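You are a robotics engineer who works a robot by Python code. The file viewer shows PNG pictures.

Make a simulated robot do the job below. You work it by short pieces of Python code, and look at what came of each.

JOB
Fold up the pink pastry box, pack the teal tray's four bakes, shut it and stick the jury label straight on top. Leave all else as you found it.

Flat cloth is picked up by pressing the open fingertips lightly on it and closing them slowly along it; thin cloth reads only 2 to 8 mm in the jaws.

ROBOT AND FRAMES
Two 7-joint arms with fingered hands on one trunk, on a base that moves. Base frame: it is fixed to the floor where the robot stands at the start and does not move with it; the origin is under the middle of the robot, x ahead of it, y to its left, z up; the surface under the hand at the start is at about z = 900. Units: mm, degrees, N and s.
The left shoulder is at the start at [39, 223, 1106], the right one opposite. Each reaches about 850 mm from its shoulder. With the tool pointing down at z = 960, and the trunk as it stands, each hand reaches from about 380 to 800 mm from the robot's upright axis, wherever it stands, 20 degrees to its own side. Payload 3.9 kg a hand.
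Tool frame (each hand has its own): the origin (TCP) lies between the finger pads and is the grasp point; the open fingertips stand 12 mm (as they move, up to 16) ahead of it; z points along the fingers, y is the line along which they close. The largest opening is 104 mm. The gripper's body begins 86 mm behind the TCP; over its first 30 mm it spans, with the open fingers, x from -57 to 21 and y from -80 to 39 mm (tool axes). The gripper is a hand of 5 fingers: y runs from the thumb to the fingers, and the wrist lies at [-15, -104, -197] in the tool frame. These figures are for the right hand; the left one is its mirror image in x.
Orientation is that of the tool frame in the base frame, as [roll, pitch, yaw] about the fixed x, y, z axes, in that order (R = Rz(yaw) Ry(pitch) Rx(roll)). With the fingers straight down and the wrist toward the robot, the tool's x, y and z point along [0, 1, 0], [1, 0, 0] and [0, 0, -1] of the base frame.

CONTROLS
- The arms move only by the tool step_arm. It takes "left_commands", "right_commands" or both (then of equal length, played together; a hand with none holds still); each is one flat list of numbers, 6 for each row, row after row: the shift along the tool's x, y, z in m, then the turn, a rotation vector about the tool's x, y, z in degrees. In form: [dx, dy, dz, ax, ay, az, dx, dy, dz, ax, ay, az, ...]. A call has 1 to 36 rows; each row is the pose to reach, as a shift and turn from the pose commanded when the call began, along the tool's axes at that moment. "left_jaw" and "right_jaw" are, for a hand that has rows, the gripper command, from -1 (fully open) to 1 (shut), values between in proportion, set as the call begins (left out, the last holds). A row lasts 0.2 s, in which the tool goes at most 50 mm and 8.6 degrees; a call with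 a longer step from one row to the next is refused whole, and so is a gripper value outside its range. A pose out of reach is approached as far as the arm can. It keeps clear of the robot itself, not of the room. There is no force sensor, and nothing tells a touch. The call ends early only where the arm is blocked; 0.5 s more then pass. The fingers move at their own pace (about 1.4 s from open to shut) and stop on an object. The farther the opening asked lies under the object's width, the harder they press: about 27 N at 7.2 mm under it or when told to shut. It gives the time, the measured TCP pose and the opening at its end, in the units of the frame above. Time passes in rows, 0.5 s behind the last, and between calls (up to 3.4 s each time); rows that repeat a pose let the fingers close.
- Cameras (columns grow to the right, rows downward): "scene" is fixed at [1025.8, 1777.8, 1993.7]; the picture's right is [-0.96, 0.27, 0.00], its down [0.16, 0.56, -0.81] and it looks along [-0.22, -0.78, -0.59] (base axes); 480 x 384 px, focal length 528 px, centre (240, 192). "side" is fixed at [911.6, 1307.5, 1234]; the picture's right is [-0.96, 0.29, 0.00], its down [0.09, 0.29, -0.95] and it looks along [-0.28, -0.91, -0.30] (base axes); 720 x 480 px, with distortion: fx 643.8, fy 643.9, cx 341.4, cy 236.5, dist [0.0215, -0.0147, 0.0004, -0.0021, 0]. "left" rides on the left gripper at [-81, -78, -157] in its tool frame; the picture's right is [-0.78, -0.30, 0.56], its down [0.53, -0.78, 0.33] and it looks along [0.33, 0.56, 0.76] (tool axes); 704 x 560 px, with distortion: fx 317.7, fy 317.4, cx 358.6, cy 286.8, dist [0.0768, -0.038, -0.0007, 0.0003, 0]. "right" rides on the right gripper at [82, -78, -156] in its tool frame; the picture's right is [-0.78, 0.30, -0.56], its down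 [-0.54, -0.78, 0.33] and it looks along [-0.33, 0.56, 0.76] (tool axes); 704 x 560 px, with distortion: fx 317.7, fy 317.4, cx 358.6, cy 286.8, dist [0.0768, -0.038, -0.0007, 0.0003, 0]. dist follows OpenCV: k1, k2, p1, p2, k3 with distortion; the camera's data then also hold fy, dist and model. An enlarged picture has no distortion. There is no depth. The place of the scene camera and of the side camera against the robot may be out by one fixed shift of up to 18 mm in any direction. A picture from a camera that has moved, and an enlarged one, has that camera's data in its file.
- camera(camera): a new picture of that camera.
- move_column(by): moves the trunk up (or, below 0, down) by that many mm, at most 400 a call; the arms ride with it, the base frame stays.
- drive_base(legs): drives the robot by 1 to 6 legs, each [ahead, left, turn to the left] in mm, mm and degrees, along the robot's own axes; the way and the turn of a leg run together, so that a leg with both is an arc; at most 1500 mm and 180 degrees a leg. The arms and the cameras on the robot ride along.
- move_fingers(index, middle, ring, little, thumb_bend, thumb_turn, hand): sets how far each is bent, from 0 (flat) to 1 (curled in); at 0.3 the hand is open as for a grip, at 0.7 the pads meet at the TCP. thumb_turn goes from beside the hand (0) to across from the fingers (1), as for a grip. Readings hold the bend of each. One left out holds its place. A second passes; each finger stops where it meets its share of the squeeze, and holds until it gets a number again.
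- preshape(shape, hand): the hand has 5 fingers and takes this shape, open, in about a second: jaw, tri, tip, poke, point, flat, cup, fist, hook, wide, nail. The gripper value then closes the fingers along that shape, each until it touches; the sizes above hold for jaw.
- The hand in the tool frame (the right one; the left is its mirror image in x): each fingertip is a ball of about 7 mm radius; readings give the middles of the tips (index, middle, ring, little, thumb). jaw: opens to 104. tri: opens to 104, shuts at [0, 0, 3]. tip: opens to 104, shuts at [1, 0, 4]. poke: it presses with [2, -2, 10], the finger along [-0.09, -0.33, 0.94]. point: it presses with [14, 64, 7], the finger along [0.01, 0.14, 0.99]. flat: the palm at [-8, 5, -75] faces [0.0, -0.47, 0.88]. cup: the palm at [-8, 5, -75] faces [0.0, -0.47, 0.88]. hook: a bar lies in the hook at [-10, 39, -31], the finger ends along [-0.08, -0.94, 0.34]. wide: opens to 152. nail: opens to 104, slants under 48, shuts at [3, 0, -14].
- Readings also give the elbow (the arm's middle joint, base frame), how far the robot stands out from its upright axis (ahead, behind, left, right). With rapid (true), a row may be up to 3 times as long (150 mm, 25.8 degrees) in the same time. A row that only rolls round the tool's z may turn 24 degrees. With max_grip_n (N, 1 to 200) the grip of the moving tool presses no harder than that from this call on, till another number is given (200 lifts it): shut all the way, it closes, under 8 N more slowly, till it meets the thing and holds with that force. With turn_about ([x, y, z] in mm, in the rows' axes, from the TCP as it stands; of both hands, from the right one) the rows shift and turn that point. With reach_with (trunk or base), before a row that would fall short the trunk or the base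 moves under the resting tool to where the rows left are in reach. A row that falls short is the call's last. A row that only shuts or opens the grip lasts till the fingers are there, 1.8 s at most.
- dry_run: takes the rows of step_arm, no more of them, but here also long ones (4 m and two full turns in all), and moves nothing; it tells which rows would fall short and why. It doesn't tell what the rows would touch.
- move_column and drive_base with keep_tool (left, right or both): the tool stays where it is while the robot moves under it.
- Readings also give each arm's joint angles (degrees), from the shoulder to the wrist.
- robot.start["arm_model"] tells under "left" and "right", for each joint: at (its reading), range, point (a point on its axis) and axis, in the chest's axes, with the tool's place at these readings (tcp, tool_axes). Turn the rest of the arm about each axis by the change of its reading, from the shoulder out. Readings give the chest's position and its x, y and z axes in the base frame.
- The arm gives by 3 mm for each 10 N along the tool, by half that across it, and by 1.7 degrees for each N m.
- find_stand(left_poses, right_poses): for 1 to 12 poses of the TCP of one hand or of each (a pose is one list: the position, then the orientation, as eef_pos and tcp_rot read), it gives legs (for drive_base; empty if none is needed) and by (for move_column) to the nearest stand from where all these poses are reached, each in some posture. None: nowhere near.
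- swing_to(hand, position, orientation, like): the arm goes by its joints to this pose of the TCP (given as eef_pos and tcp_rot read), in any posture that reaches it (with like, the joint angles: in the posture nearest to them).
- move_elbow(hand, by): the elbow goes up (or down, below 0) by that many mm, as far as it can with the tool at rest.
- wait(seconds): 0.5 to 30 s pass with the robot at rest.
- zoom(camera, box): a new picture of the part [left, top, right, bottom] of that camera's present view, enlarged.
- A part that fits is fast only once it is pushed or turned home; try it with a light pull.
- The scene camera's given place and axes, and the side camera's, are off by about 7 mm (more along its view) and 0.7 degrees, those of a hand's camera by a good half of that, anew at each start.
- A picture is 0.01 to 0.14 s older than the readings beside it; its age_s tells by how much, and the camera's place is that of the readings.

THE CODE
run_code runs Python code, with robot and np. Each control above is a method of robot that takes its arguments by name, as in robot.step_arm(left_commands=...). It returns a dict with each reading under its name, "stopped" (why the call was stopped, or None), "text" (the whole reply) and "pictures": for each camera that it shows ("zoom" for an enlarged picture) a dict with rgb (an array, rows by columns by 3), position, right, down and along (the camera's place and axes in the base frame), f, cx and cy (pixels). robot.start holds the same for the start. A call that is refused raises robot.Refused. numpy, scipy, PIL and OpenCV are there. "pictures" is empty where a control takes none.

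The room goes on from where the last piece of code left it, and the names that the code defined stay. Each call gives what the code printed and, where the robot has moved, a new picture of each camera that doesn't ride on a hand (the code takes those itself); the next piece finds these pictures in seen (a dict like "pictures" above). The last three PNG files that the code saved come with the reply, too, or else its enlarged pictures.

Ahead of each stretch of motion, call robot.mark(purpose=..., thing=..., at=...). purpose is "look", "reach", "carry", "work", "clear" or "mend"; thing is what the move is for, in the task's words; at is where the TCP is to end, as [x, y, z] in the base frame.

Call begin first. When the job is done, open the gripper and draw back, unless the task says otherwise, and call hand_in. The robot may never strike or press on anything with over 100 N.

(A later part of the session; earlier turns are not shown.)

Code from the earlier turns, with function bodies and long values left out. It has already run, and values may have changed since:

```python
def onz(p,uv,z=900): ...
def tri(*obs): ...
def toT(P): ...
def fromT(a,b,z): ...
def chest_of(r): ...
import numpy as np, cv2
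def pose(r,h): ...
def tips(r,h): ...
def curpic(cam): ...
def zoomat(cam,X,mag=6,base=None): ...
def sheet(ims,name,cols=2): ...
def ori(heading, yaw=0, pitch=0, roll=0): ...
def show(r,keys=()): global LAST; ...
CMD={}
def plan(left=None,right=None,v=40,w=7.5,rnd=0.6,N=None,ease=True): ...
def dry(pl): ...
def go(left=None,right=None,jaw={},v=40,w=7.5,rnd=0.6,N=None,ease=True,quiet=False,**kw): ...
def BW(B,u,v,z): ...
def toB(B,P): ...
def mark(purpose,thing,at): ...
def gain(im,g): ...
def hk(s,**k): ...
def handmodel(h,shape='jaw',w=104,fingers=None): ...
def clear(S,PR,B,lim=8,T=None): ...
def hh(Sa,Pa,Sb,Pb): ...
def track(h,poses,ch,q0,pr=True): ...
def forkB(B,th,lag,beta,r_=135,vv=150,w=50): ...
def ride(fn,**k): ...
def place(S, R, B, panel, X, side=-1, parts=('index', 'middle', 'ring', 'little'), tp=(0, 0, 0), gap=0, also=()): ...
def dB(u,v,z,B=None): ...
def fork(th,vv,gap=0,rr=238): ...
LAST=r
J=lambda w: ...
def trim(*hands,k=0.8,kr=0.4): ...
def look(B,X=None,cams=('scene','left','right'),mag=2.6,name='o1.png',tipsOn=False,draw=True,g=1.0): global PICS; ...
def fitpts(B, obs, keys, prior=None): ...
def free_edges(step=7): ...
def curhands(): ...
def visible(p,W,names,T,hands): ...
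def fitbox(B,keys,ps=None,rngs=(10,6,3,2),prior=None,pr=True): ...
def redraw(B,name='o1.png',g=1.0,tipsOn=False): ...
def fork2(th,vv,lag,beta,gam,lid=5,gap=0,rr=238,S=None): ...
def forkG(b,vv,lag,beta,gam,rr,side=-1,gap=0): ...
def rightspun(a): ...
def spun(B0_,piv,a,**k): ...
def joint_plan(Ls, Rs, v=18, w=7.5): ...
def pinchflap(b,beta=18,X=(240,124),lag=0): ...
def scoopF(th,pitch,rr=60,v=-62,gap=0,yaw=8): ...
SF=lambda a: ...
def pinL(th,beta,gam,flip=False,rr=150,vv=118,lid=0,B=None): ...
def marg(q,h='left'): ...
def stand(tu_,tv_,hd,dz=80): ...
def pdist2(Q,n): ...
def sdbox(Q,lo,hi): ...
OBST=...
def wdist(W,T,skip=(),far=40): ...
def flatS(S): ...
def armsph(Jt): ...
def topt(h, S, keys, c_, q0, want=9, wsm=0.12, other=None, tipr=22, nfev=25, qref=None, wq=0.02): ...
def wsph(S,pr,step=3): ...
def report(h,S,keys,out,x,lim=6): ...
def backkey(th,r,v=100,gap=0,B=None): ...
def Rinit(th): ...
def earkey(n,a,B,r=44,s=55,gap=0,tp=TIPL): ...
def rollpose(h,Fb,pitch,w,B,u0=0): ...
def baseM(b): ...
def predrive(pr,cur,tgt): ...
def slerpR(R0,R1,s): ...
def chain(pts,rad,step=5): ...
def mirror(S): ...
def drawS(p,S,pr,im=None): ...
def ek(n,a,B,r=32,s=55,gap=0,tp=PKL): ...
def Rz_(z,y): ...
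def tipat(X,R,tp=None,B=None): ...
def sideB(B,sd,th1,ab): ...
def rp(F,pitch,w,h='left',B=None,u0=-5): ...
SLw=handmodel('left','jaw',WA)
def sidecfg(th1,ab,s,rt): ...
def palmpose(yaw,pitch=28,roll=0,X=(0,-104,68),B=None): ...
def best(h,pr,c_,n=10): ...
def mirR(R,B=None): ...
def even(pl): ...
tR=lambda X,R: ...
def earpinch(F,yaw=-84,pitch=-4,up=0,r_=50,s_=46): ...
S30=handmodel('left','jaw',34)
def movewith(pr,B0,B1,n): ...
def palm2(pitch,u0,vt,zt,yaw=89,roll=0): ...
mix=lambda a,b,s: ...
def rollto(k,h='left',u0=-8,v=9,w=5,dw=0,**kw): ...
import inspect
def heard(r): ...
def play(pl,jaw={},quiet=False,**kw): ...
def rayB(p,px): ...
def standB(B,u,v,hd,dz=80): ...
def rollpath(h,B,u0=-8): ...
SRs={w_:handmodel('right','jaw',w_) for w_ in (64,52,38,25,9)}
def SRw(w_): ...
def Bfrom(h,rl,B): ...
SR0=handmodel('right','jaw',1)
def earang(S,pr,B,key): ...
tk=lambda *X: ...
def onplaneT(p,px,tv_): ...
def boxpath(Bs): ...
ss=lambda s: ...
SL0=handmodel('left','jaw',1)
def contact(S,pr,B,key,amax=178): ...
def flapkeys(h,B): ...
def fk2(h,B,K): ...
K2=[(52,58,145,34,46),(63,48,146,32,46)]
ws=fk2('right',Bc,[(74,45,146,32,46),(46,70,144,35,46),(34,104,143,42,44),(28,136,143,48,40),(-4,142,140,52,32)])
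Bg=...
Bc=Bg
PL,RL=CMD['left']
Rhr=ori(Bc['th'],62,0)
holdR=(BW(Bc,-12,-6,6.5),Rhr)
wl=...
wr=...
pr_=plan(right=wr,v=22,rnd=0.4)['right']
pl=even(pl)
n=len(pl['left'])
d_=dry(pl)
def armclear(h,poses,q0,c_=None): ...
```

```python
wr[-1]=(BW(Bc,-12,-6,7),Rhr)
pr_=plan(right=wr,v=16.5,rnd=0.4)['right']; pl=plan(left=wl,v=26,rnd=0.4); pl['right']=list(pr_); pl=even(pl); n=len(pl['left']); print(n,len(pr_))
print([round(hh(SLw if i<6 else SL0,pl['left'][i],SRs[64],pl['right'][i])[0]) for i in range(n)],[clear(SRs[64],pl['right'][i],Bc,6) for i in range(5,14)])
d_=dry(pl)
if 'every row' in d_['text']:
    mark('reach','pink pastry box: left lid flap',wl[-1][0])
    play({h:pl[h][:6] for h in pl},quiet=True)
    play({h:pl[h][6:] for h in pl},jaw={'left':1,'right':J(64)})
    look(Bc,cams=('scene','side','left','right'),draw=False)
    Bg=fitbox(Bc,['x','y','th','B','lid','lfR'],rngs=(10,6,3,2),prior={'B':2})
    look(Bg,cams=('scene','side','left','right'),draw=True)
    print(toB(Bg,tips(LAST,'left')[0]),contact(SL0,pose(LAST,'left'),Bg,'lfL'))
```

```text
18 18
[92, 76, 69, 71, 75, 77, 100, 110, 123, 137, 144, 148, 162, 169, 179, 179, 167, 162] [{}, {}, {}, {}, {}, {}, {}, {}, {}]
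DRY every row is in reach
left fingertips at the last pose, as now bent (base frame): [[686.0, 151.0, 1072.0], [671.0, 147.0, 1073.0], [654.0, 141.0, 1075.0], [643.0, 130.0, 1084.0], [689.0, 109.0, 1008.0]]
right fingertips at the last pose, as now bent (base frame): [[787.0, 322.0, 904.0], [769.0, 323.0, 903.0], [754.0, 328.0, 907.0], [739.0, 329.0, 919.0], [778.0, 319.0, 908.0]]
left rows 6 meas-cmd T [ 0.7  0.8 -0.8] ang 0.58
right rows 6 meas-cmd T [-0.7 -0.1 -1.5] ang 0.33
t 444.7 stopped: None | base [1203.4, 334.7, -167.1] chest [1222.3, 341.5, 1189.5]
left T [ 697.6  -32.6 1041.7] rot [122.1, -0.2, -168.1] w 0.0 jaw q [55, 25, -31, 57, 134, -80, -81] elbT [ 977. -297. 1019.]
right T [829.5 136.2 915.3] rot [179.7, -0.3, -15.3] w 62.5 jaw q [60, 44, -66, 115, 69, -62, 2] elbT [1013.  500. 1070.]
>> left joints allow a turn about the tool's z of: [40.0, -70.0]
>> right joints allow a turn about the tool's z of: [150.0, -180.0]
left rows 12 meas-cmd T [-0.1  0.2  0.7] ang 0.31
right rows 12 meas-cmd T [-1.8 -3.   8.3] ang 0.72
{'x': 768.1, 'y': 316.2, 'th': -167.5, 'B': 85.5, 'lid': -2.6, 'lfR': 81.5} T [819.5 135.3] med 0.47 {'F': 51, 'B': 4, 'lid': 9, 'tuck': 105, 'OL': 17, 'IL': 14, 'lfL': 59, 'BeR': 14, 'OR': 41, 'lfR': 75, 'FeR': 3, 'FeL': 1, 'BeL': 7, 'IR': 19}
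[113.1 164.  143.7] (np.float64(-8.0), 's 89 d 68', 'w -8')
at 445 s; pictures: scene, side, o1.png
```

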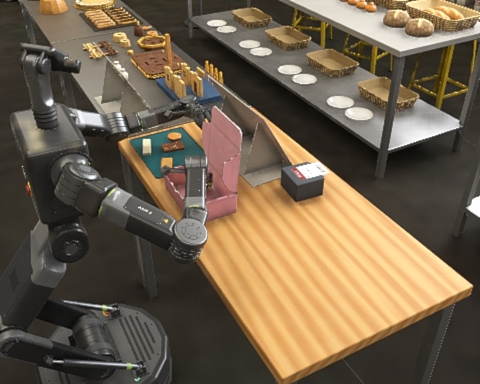

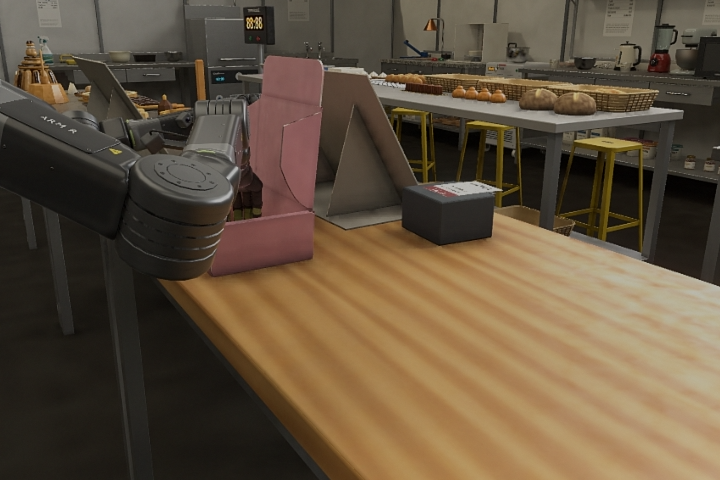

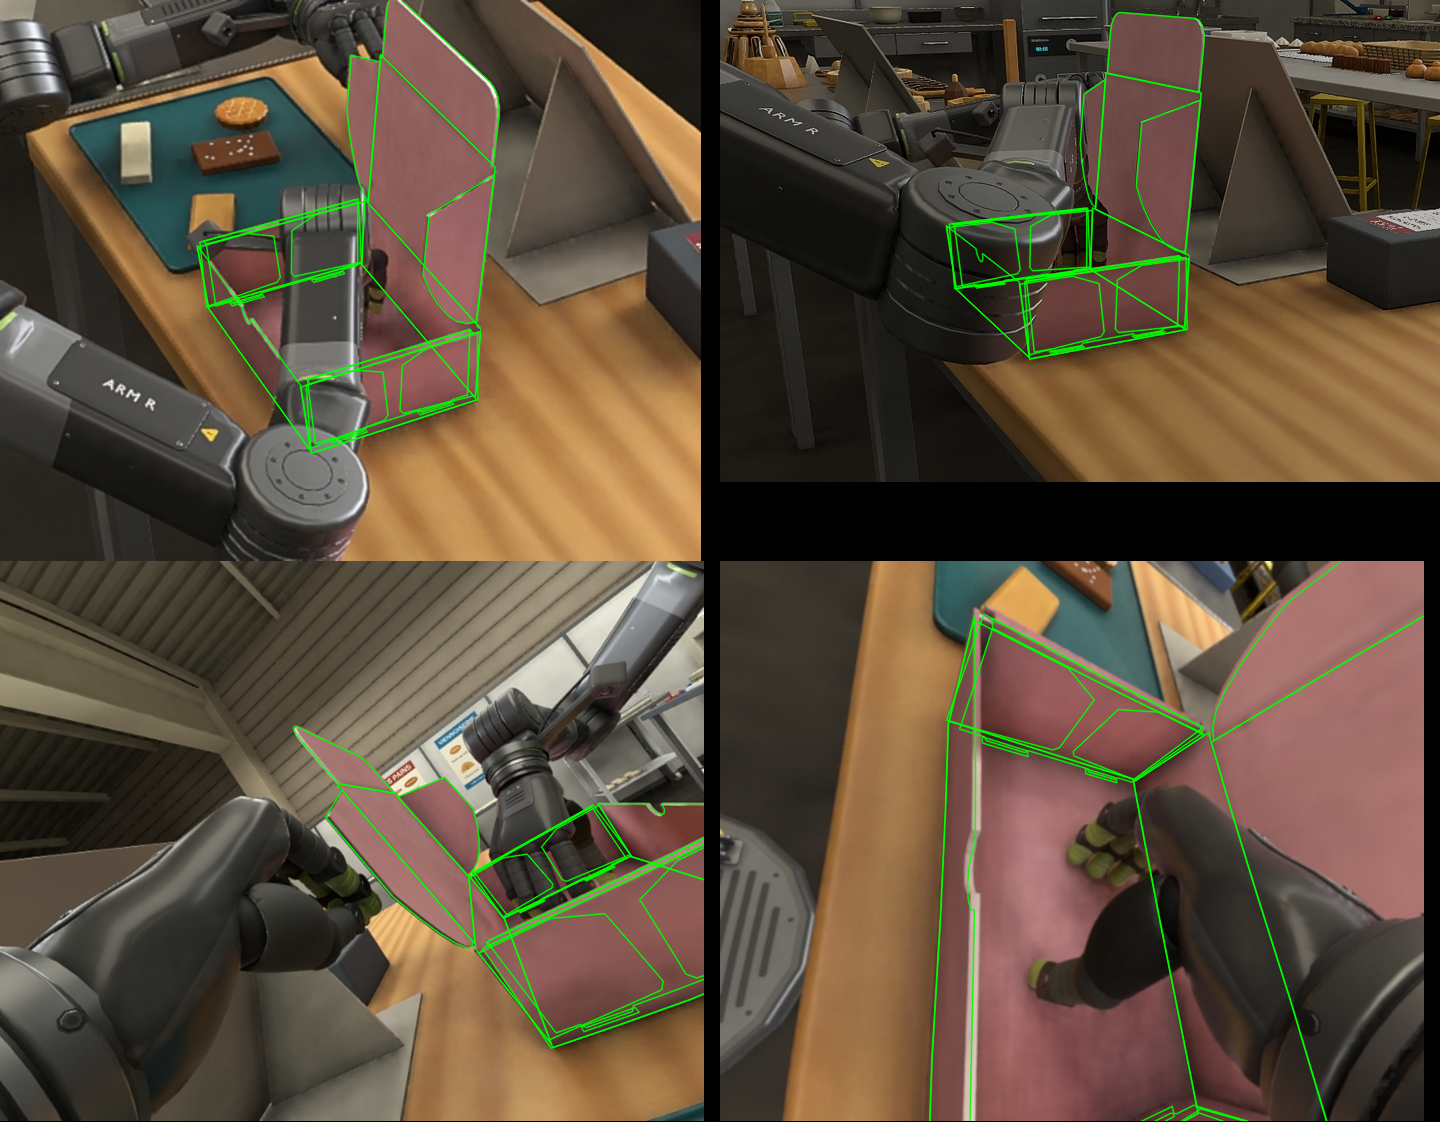

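```python
Bc=Bg
ws=fk2('left',Bc,[(104,163,140,90,58),(82,161,140,90,58),(59,152,140,90,56),(41,138,141,86,52)])
pl=plan(left=ws,v=13,w=5); d_=dry(pl)
if 'every row' in d_['text']:
    mark('work','pink pastry box: fold the left lid flap in',ws[-1][0])
    play(pl)
    Bg=dict(Bc,B=91,lid=9,lfL=62)
    look(Bg,cams=('scene','side','left','right'),draw=False)
    Bg=fitbox(Bg,['x','y','th','B','lid','lfL','lfR'],rngs=(20,12,6,3),prior={'B':2})
    look(Bg,cams=('scene','side','left','right'),draw=True)
    print(toB(Bg,tips(LAST,'left')[0]),contact(SL0,pose(LAST,'left'),Bg,'lfL'))
```

```text
DRY every row is in reach
left fingertips at the last pose, as now bent (base frame): [[758.0, 173.0, 1039.0], [741.0, 167.0, 1040.0], [725.0, 160.0, 1041.0], [715.0, 148.0, 1050.0], [751.0, 166.0, 1040.0]]
t 446.7 stopped: None | base [1203.4, 334.7, -167.1] chest [1221.6, 341.1, 1189.7]
left T [ 768.7  -11.1 1038.3] rot [128.2, 0.0, -163.6] w 0.0 jaw q [43, 36, -32, 89, 128, -62, -68] elbT [1037. -346.  996.]
right T [830.6 136.6 915.9] rot [179.6, -0.3, -15.3] w 62.6 jaw q [60, 44, -66, 115, 69, -62, 2] elbT [1017.  497. 1068.]
>> left joints allow a turn about the tool's z of: [130.0, -40.0]
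left rows 8 meas-cmd T [-3.  -1.   0.4] ang 0.21
{'x': 768.5, 'y': 313.9, 'th': -167.4, 'B': 90.9, 'lid': 11.3, 'lfL': 52.1, 'lfR': 81.9} T [819.4 133. ] med 0.56 {'F': 60, 'B': 3, 'lid': 7, 'tuck': 105, 'OL': 21, 'IL': 18, 'lfL': 53, 'BeR': 6, 'OR': 31, 'lfR': 48, 'FeR': 7, 'FeL': 9, 'BeL': 1, 'IR': 14, 'base': 7}
[ 43.9 139.9 137.2] (np.float64(55.0), 's 72 d 30', 'w -8')
at 447 s; pictures: scene, side, o1.png
```

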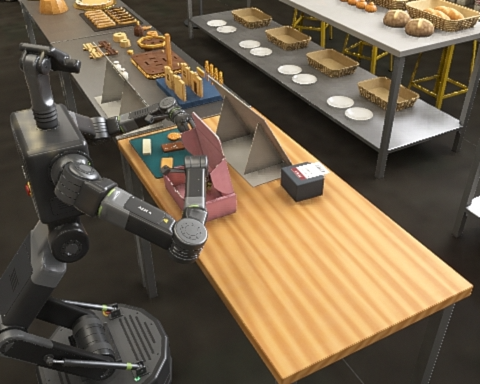

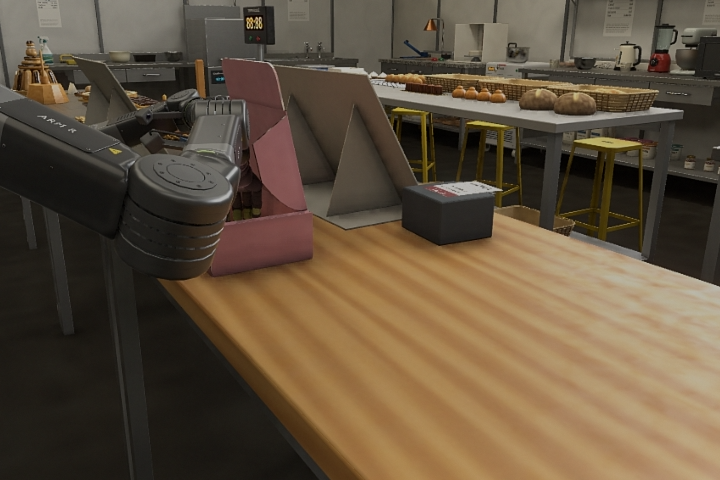

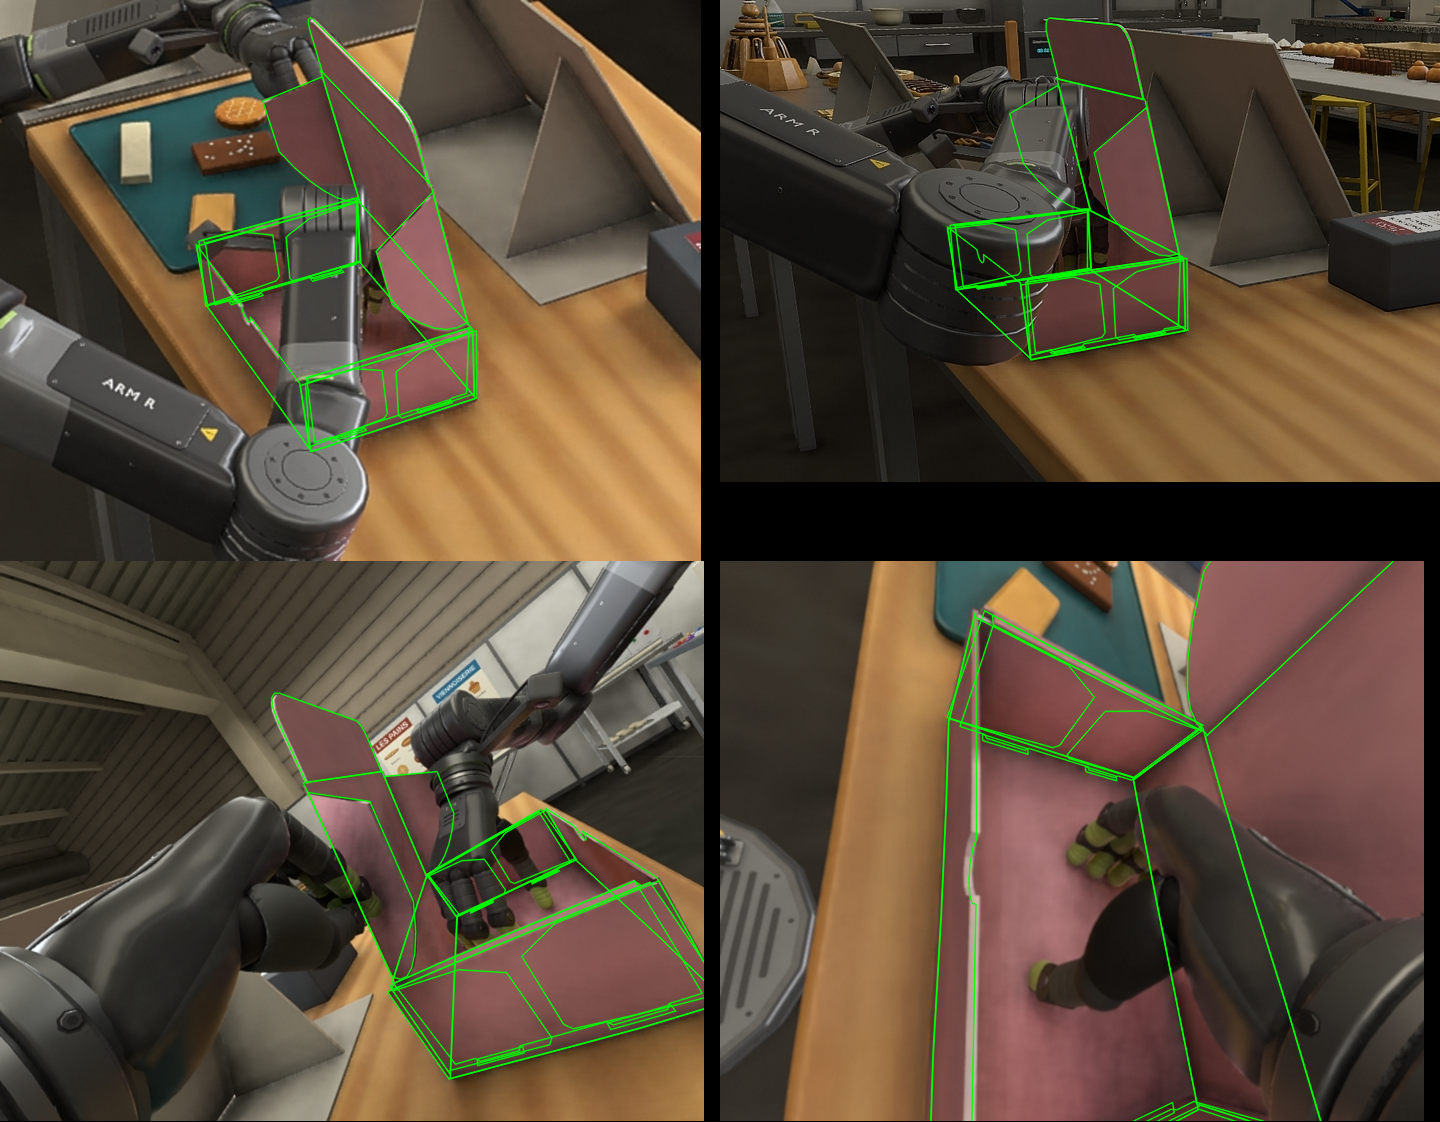

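```python
Bc=Bg
ws=fk2('left',Bc,[(36,120,141,70,50),(40,101,142,50,48),(43,74,143,36,46),(54,57,144,33,46),(68,47,145,30,46),(77,44,145,28,46)])
print([hh(SRs[64],pose(LAST,'right'),SL0,pr) for pr in ws])
pl=plan(left=ws,v=12,w=6); d_=dry(pl)
if 'every row' in d_['text']:
    mark('work','pink pastry box: crease the left lid flap',ws[-1][0])
    play(pl)
    Bg=dict(Bc,B=84.5,lid=-6,lfL=165)
    look(Bg,cams=('scene','side','left','right'),draw=False)
    Bg=fitbox(Bg,['x','y','th','B','lid','lfL','lfR'],rngs=(20,12,6,3),prior={'B':2})
    look(Bg,cams=('scene','side','left','right'),draw=True)
    print(toB(Bg,tips(LAST,'left')[0]),contact(SL0,pose(LAST,'left'),Bg,'lfL'))
```

```text
[(90.3, 'middle', 'index'), (75.4, 'middle', 'index'), (56.2, 'middle', 'index'), (48.6, 'middle', 'thumb'), (50.6, 'middle', 'thumb'), (52.3, 'cam', 'cam')]
DRY every row is in reach
left fingertips at the last pose, as now bent (base frame): [[705.0, 255.0, 1041.0], [700.0, 239.0, 1044.0], [697.0, 222.0, 1045.0], [702.0, 206.0, 1055.0], [707.0, 246.0, 1043.0]]
t 450.0 stopped: None | base [1203.4, 334.7, -167.1] chest [1223.6, 344.1, 1190.9]
left T [ 747.3   82.2 1043.5] rot [133.9, -0.4, -105.5] w 0.0 jaw q [29, 12, -37, 123, 1, -56, 24] elbT [1065. -217.  908.]
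right T [832.4 137.  914.4] rot [179.6, -0.3, -15.2] w 62.4 jaw q [60, 44, -66, 115, 69, -62, 2] elbT [1014.  496. 1071.]
>> left joints allow a turn about the tool's z of: [310.0, -30.0]
left rows 14 meas-cmd T [1.3 1.6 0.8] ang 0.42
{'x': 766.2, 'y': 312.5, 'th': -168.1, 'B': 86.0, 'lid': -7.6, 'lfL': 171.0, 'lfR': 79.8} T [816.9 132.2] med 0.45 {'F': 30, 'B': 4, 'lid': 5, 'tuck': 97, 'OL': 5, 'IL': 20, 'lfL': 43, 'BeR': 9, 'OR': 23, 'lfR': 58, 'base': 2, 'FeR': 1, 'FeL': 2, 'IR': 2}
[ 69.7  43.1 142.9] (np.float64(178.0), 's 71 d 40', 'w -8')
at 450 s; pictures: scene, side, o1.png
```

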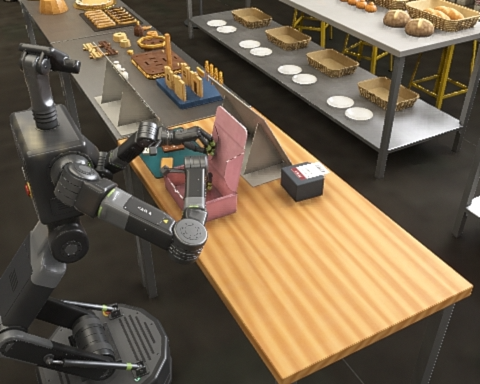

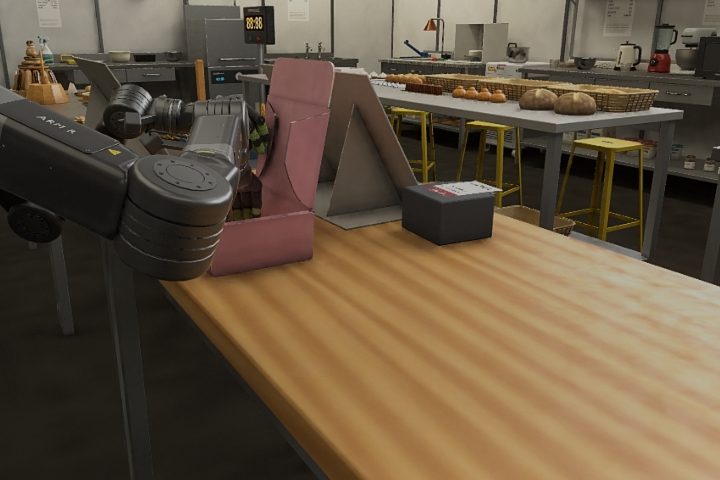

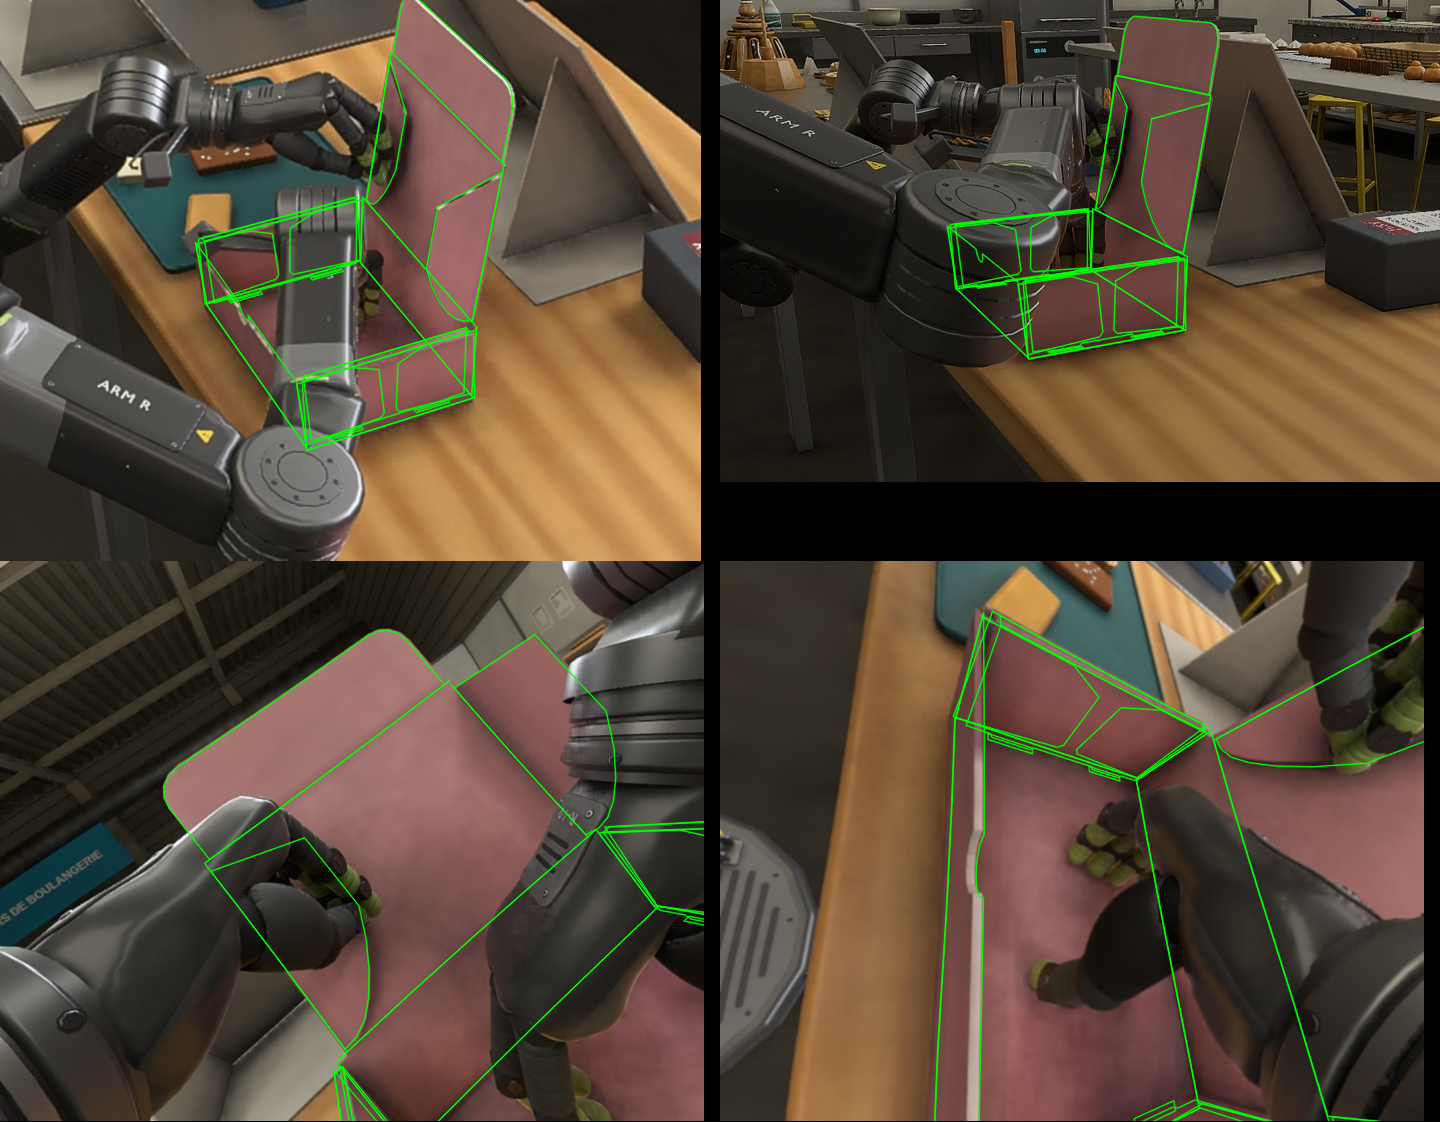

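```python
Bc=Bg; Bq=dict(Bc,lfL=84,lfR=80,lid=-4,B=85.5,F=86)
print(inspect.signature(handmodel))
def minclear(S,pr,B,skip=('base','table')):
    c=clear(S,pr,B,30); c={k:v_ for k,v_ in c.items() if k.split('/')[1] not in skip}
    return min(c.items(),key=lambda kv:kv[1]) if c else ('',30)
SLs={w_:handmodel('left','jaw',w_) for w_ in (40,55,68,96)}
for w_,S in SLs.items():
    ok_u=[u for u in range(-60,61,2) if minclear(S,(BW(Bq,u,0,16),ori(Bq['th'],0,0)),Bq)[1]>3]
    ok_v=[v for v in range(-110,111,2) if minclear(S,(BW(Bq,0,v,16),ori(Bq['th'],0,0)),Bq)[1]>3]
    ok_v9=[v for v in range(-110,111,2) if minclear(S,(BW(Bq,-10,v,16),ori(Bq['th'],-90,0)),Bq)[1]>3]
    ok_u9=[u for u in range(-70,71,2) if minclear(S,(BW(Bq,u,0,16),ori(Bq['th'],-90,0)),Bq)[1]>3]
    print(w_,'yaw0 u',ok_u[:1],ok_u[-1:],'v',ok_v[:1],ok_v[-1:],'| yaw-90 u',ok_u9[:1],ok_u9[-1:],'v',ok_v9[:1],ok_v9[-1:])
```

```text
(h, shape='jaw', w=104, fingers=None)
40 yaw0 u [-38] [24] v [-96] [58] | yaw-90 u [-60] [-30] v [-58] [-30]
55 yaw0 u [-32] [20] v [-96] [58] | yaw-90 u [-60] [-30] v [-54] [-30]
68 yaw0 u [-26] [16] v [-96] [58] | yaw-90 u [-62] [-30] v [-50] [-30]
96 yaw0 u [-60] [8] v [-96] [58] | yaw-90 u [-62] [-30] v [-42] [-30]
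at 450 s; pictures: none, as the robot has not moved
```

```python
HD=13-180
ws=fk2('left',Bc,[(46,70,144,35,46),(34,104,143,40,44),(28,138,143,42,40)])
above=(fromT(778,-222,1000),ori(HD,-10,0))
wl=ws+[(BW(Bc,15,230,132),ori(HD,-28,22)),above]
pl=plan(left=wl[:3],v=15,w=6,rnd=0.2,ease=False); n1=len(pl['left']); sv=CMD['left']; CMD['left']=ws[-1]
pl2=plan(left=wl[3:],v=26,w=7); CMD['left']=sv
L=list(pl['left'])+list(pl2['left'])
PR,RR=CMD['right']; park=(BW(Bc,-40,-300,120),ori(Bc['th'],80,8))
Rr_=plan(right=[(PR+dB(-14,-6,60),RR),(BW(Bc,-52,-60,108),ori(Bc['th'],66,2)),(BW(Bc,-56,-170,116),ori(Bc['th'],74,6)),park],v=32,rnd=0.4)['right']
pl=even({'left':L,'right':[CMD['right']]*(n1-1)+list(Rr_)}); n=len(pl['left']); print(n1,n)
for i in range(n1-1,n): 
    a_,b_=clear(SL0,pl['left'][i],Bq,8),clear(SRs[64],pl['right'][i],Bq,10)
    if a_ or b_: print(i,a_,b_)
print(armclear('left',pl['left'][::2],np.array(LAST['left_joint angles'])))
d_=dry(pl)
```

```text
8 21
7 {} {'index/base': -1.0, 'middle/base': 0.1, 'ring/base': 0.5, 'thumb/base': 0.0, 'index/table': 2.0, 'middle/table': 3.1, 'ring/table': 3.5, 'thumb/table': 3.0}
[[253, 437, 186], [259, 461, 160], [256, 481, 139], [253, 500, 121], [253, 515, 112], [263, 539, 105], [256, 552, 95], [234, 558, 79], [207, 562, 58], [202, 563, 54], [202, 563, 54]]
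DRY every row is in reach
left fingertips at the last pose, as now bent (base frame): [[803.0, -33.0, 997.0], [802.0, -51.0, 998.0], [806.0, -67.0, 1002.0], [804.0, -82.0, 1013.0], [805.0, -42.0, 1001.0]]
right fingertips at the last pose, as now bent (base frame): [[750.0, 577.0, 1021.0], [733.0, 576.0, 1020.0], [717.0, 575.0, 1024.0], [702.0, 574.0, 1037.0], [740.0, 654.0, 1011.0]]
at 450 s; pictures: scene, side
```

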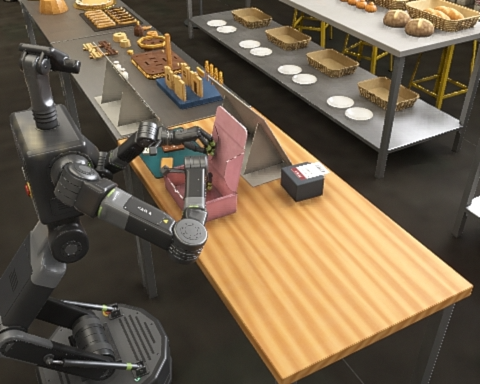

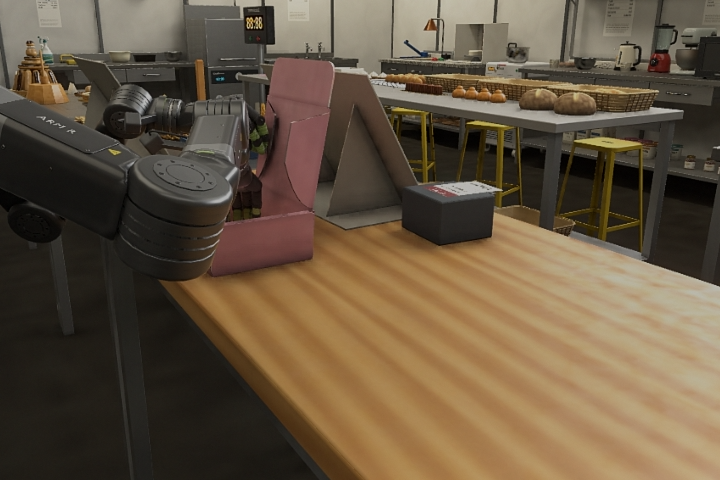

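```python
mark('reach','brown bake on the teal tray',above[0])
play(pl)
r=robot.preshape(shape='tri',hand='left'); show(r); print(r['left_fingertips'],r['left_bend'])
look(Bq,cams=('scene','side','right'),draw=False)
Bg=fitbox(Bq,['x','y','th','B','lid','lfL','lfR'],rngs=(12,6,3,2),prior={'B':2}); Bc=Bg
pL=curpic('left'); look(Bc,cams=('scene','side','left','right'),draw=True)
```

```text
t 455.3 stopped: None | base [1203.4, 334.7, -167.1] chest [1221.9, 341.8, 1188.6]
left T [ 776.  -220.  1001.6] rot [179.6, -0.1, -87.1] w 0.0 jaw q [44, 55, -27, 118, 55, -87, 30] elbT [1080. -427. 1056.]
right T [ 860.5  431.4 1019.1] rot [171.8, -0.3, 2.2] w 63.5 jaw q [53, 80, -43, 95, 126, -81, -68] elbT [1167.  600. 1157.]
>> left joints allow a turn about the tool's z of: [200.0, -140.0]
>> right joints allow a turn about the tool's z of: [210.0, -120.0]
left rows 21 meas-cmd T [-2.   2.   1.6] ang 0.42
right rows 21 meas-cmd T [-2.   0.  -0.9] ang 0.45
t 456.2 stopped: None | base [1203.4, 334.7, -167.1] chest [1221.9, 341.8, 1188.6]
left T [ 776.  -220.  1001.6] rot [179.6, -0.1, -87.1] w 97.9 tri q [44, 55, -27, 118, 55, -87, 30] elbT [1080. -427. 1056.]
right T [ 860.5  431.8 1018.9] rot [171.8, -0.4, 2.2] w 63.5 jaw q [53, 80, -43, 95, 126, -81, -68] elbT [1167.  600. 1157.]
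[[-8.2, 53.4, 5.0], [8.8, 57.1, 4.9], [23.9, -7.8, -53.2], [35.5, -8.6, -59.2], [0.6, -56.1, 2.3]] [0.33, 0.32, 0.94, 0.94, 0.34, 0.97]
{'x': 768.8, 'y': 317.5, 'th': -167.6, 'B': 85.4, 'lid': -2.8, 'lfL': 84.3, 'lfR': 83.4} T [820.5 136.4] med 0.89 {'F': 69, 'lid': 5, 'tuck': 69, 'FeL': 18, 'BeL': 23, 'OL': 38, 'IL': 58, 'lfL': 53, 'lfR': 46, 'base': 9, 'FeR': 17, 'BeR': 5, 'OR': 28}
at 460 s; pictures: scene, side, o1.png
```

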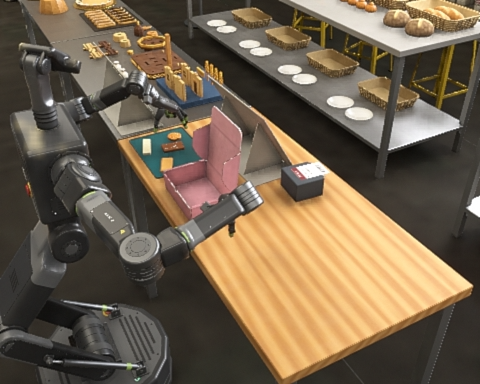

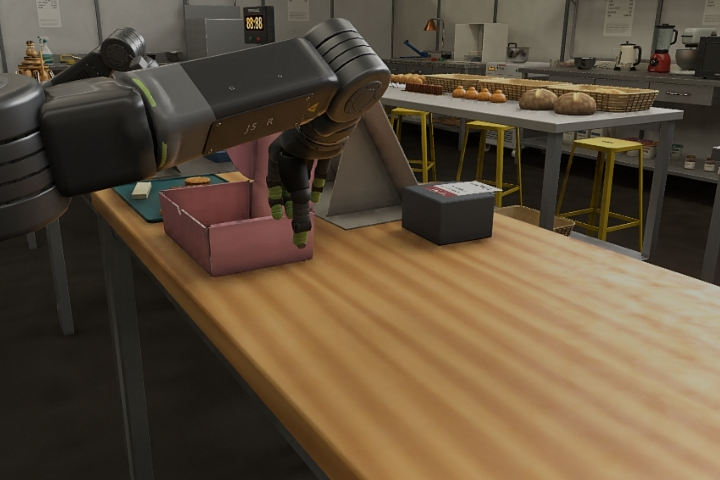

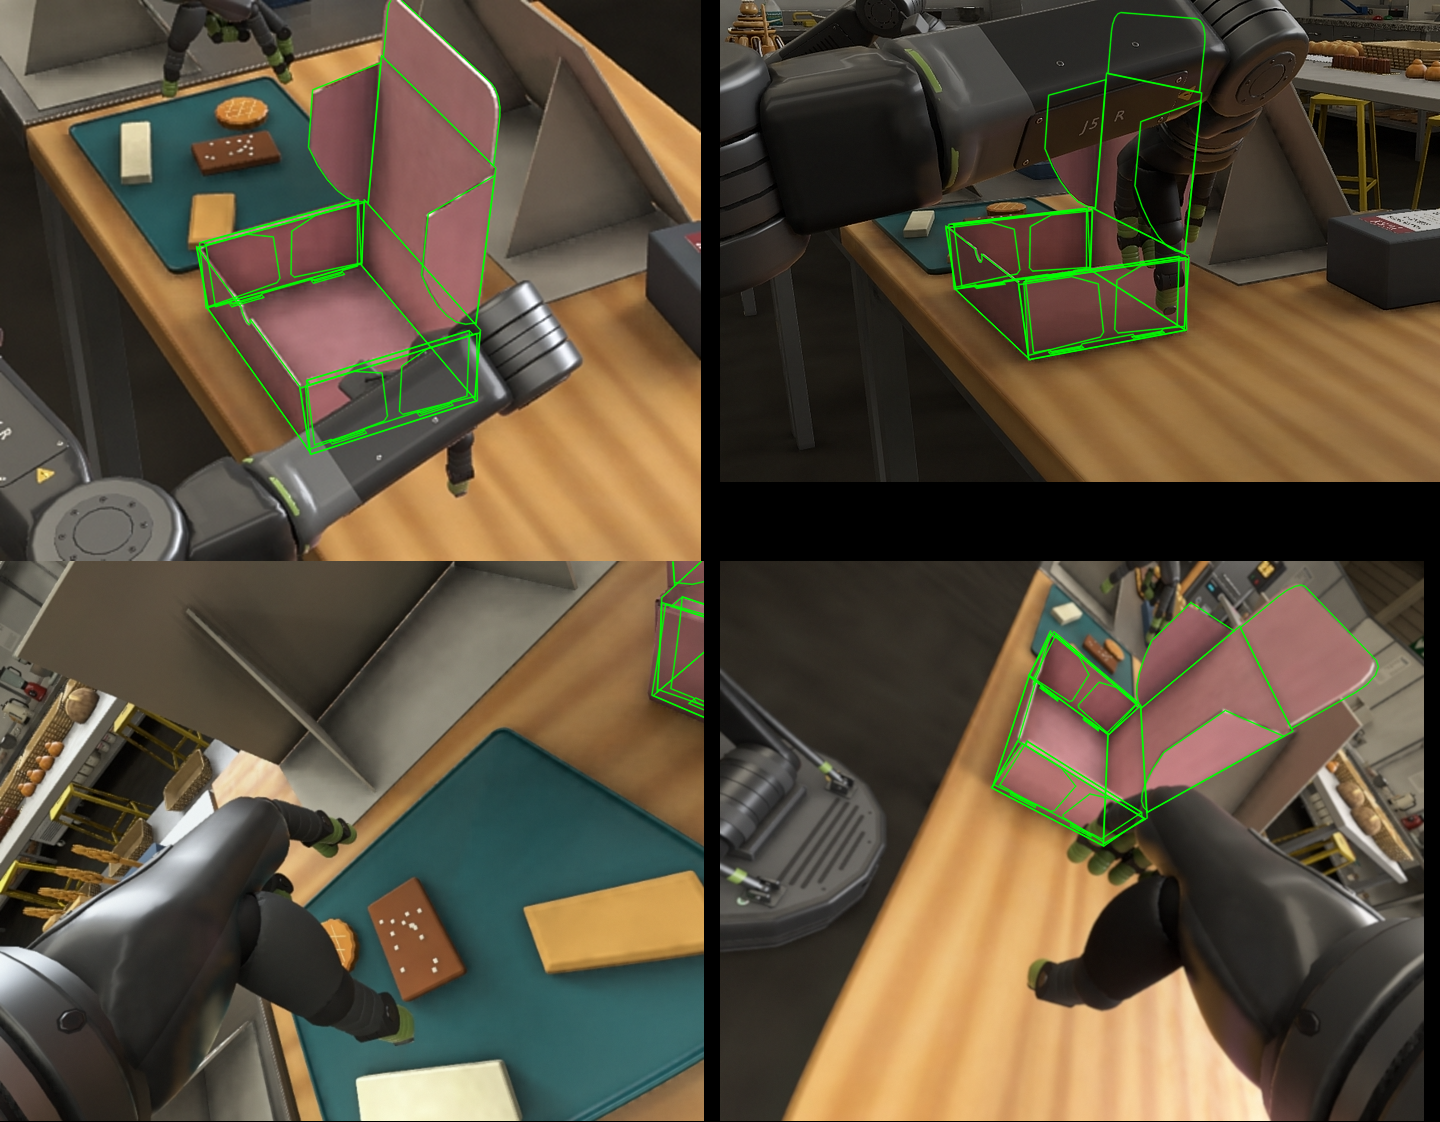

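```python
zb=zoomat('left',fromT(765,-240,912),3.2); zt=zoomat('left',fromT(843,-111,912),3.0); zw=zoomat('left',fromT(858,-262,912),3.0)
zs=zoomat('scene',fromT(795,-205,905),5)
sheet([np.ascontiguousarray(gain(x['rgb'],1.2)) for x in (zb,zt,zw)]+[cv2.resize(np.asarray(zs['rgb']),(704,563),interpolation=cv2.INTER_CUBIC)],'o1.png',2)
```

```text
at 463 s; pictures: o1.png
```

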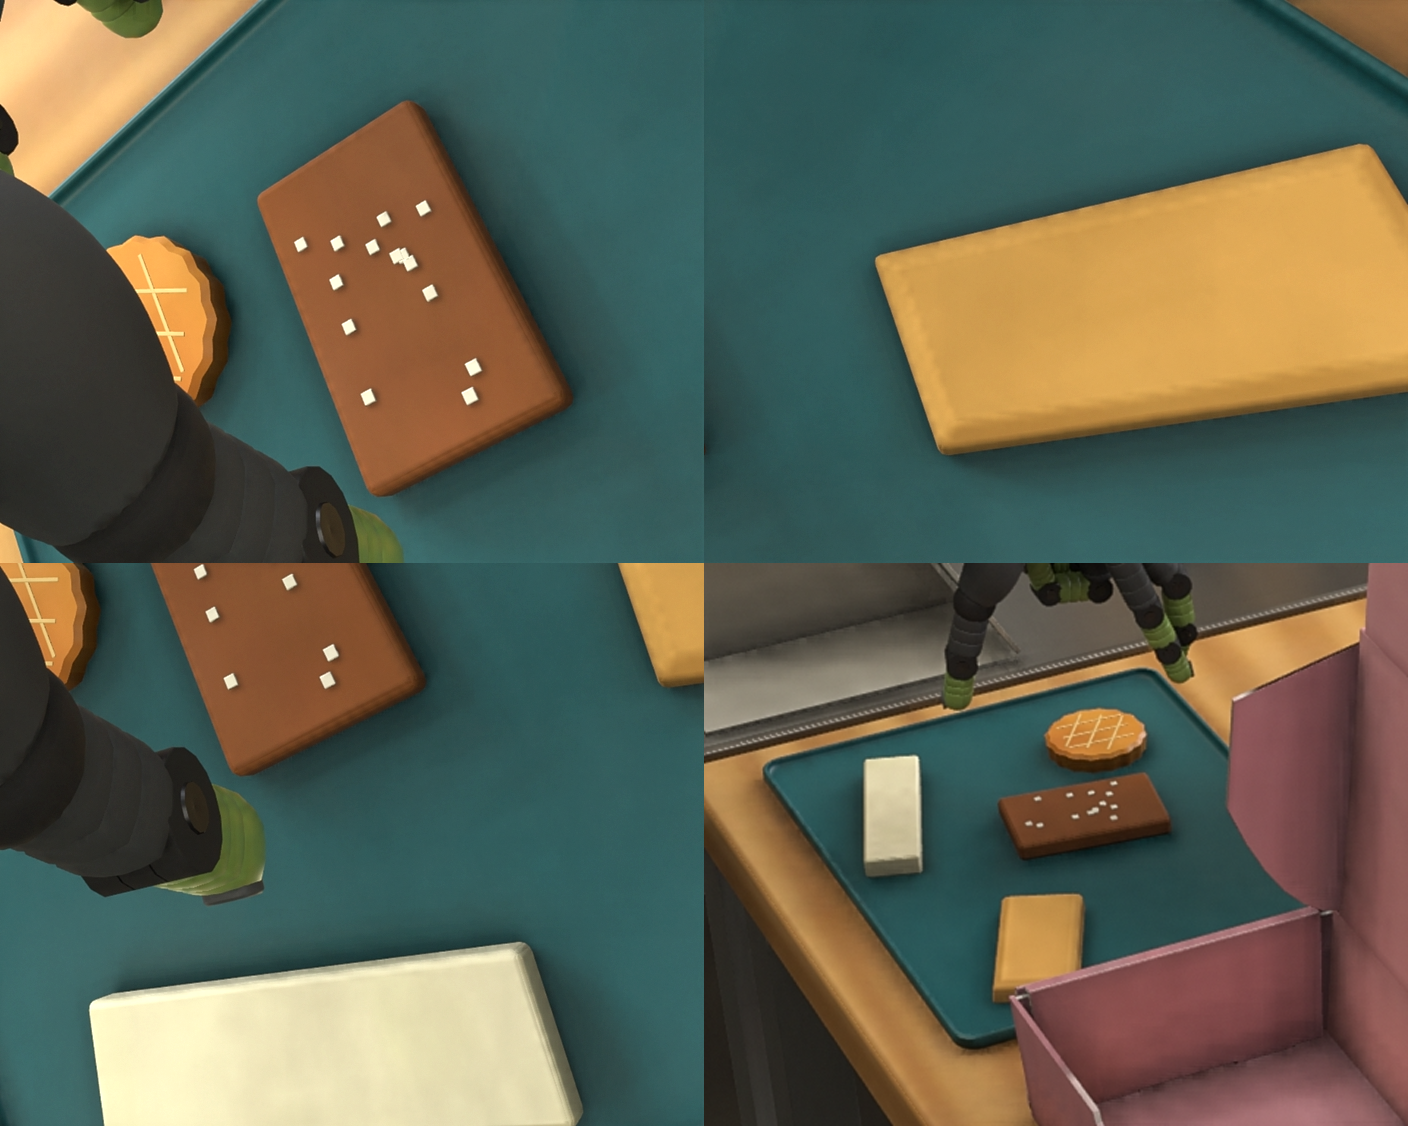

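```python
sc=lambda x,y:((x-704)*480/704,(y-563)*384/563)
for nm,a_,b_ in (('sugar1',(423,208),(1114,817)),('sugar2',(368,397),(1038,798)),('sugar3',(470,396),(1028,823)),('sugar4',(300,244),(1114,783))):
    o=tri((zb,a_),(zs,sc(*b_))); X=o[0] if isinstance(o,tuple) else o; print(nm,toT(X),o[1] if isinstance(o,tuple) else '')
for z_ in (914,):
    print('brown top',[toT(onz(zb,px,z_))[:2].round(1).tolist() for px in ((256,197),(408,96),(566,388),(374,496))])
    print('brown bottom',[toT(onz(zb,px,903))[:2].round(1).tolist() for px in ((420,103),(577,402),(383,499))])
    print('tan',[toT(onz(zt,(x-704,y),909))[:2].round(1).tolist() for x,y in ((873,258),(1368,142),(940,457),(1408,394))])
    print('white',[toT(onz(zw,(x,y-563),917))[:2].round(1).tolist() for x,y in ((88,1000),(522,942),(104,1125),(572,1115))])
    print('tart',[toT(onz(zb,px,917))[:2].round(1).tolist() for px in ((145,236),(190,258),(213,320),(195,385),(110,248))])
print('scene tart',[toT(onz(zs,sc(*px),917))[:2].round(1).tolist() for px in ((1045,735),(1147,732),(1096,709),(1096,758))])
print('scene white',[toT(onz(zs,sc(*px),917))[:2].round(1).tolist() for px in ((864,759),(919,756),(922,857),(864,861))])
print('scene brown',[toT(onz(zs,sc(*px),914))[:2].round(1).tolist() for px in ((998,799),(1148,772),(1171,815),(1020,844))])
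```

```text
sugar1 [ 759.4 -212.9  912.6] [0.5593501430286483, 0.5593501430284882]
sugar2 [ 788.3 -252.4  912.3] [0.8949624203919353, 0.8949624203921458]
sugar3 [ 803.  -229.4  912.7] [0.6589759688546621, 0.6589759688547656]
sugar4 [ 744.7 -247.7  912.1] [0.4273694419019522, 0.4273694419019099]
brown top [[726.1, -251.4], [733.3, -198.3], [814.9, -208.9], [809.0, -263.1]]
brown bottom [[731.5, -198.8], [816.4, -211.2], [808.3, -266.2]]
tan [[804.6, -151.0], [841.2, -69.4], [844.4, -169.1], [875.9, -100.1]]
white [[831.1, -326.9], [867.7, -223.0], [854.5, -335.5], [893.8, -233.5]]
tart [[713.0, -287.7], [728.7, -277.4], [748.2, -279.6], [759.6, -293.3], [707.9, -300.4]]
scene tart [[760.5, -307.9], [708.9, -283.7], [724.0, -321.9], [745.3, -270.2]]
scene white [[859.0, -330.7], [831.0, -319.3], [867.5, -216.4], [896.1, -227.3]]
scene brown [[807.9, -259.1], [724.2, -247.1], [731.5, -198.1], [815.0, -208.8]]
at 463 s; pictures: none, as the robot has not moved
```

```python
cs=np.array([toT(onz(zb,px,911))[:2] for px in ((256,197),(408,96),(566,388),(374,496))]); cB=cs.mean(0); ax=(cs[2]+cs[3]-cs[0]-cs[1])/2; yB=np.degrees(np.arctan2(ax[1],ax[0])); print(cB,np.linalg.norm(ax),yB)
trim('left')
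Rb=ori(HD,yB,0)
ws=[(fromT(cB[0],cB[1],950),Rb),(fromT(cB[0],cB[1],916.5),Rb)]
mark('reach','brown bake',ws[-1][0])
go(left=ws,jaw={'left':-1},v=20,w=5)
print(toT(tips(LAST,'left')[0]),toT(tips(LAST,'left')[1]),toT(tips(LAST,'left')[4]))
a=zoomat('left',fromT(cB[0],cB[1],910),1.8); b=zoomat('side',fromT(cB[0],cB[1],915),6); c=zoomat('scene',fromT(cB[0],cB[1],915),6)
sheet([np.ascontiguousarray(gain(a['rgb'],1.3)),gain(np.asarray(b['rgb']),1.5),cv2.resize(np.asarray(c['rgb']),(704,563))],'o1.png',2)
```

```text
[ 769.7 -231.4] 84.03537859041255 -7.731660468897994
t 465.0 stopped: None | base [1203.4, 334.7, -167.1] chest [1222.0, 341.8, 1188.6]
left T [ 769.9 -231.8  918.7] rot [-179.9, -0.3, -84.8] w 97.1 tri q [33, 55, -29, 114, 46, -76, 30] elbT [1109. -425. 1027.]
right T [ 860.3  431.9 1019.1] rot [171.8, -0.3, 2.2] w 63.5 jaw q [53, 80, -43, 95, 126, -81, -68] elbT [1167.  600. 1157.]
>> left joints allow a turn about the tool's z of: [200.0, -60.0]
left rows 6 meas-cmd T [ 0.2 -0.5  2.2] ang 0.32
[ 713.8 -215.2  915.6] [ 710.4 -232.8  915. ] [ 828.4 -239.4  918.8]
at 466 s; pictures: scene, side, o1.png
```

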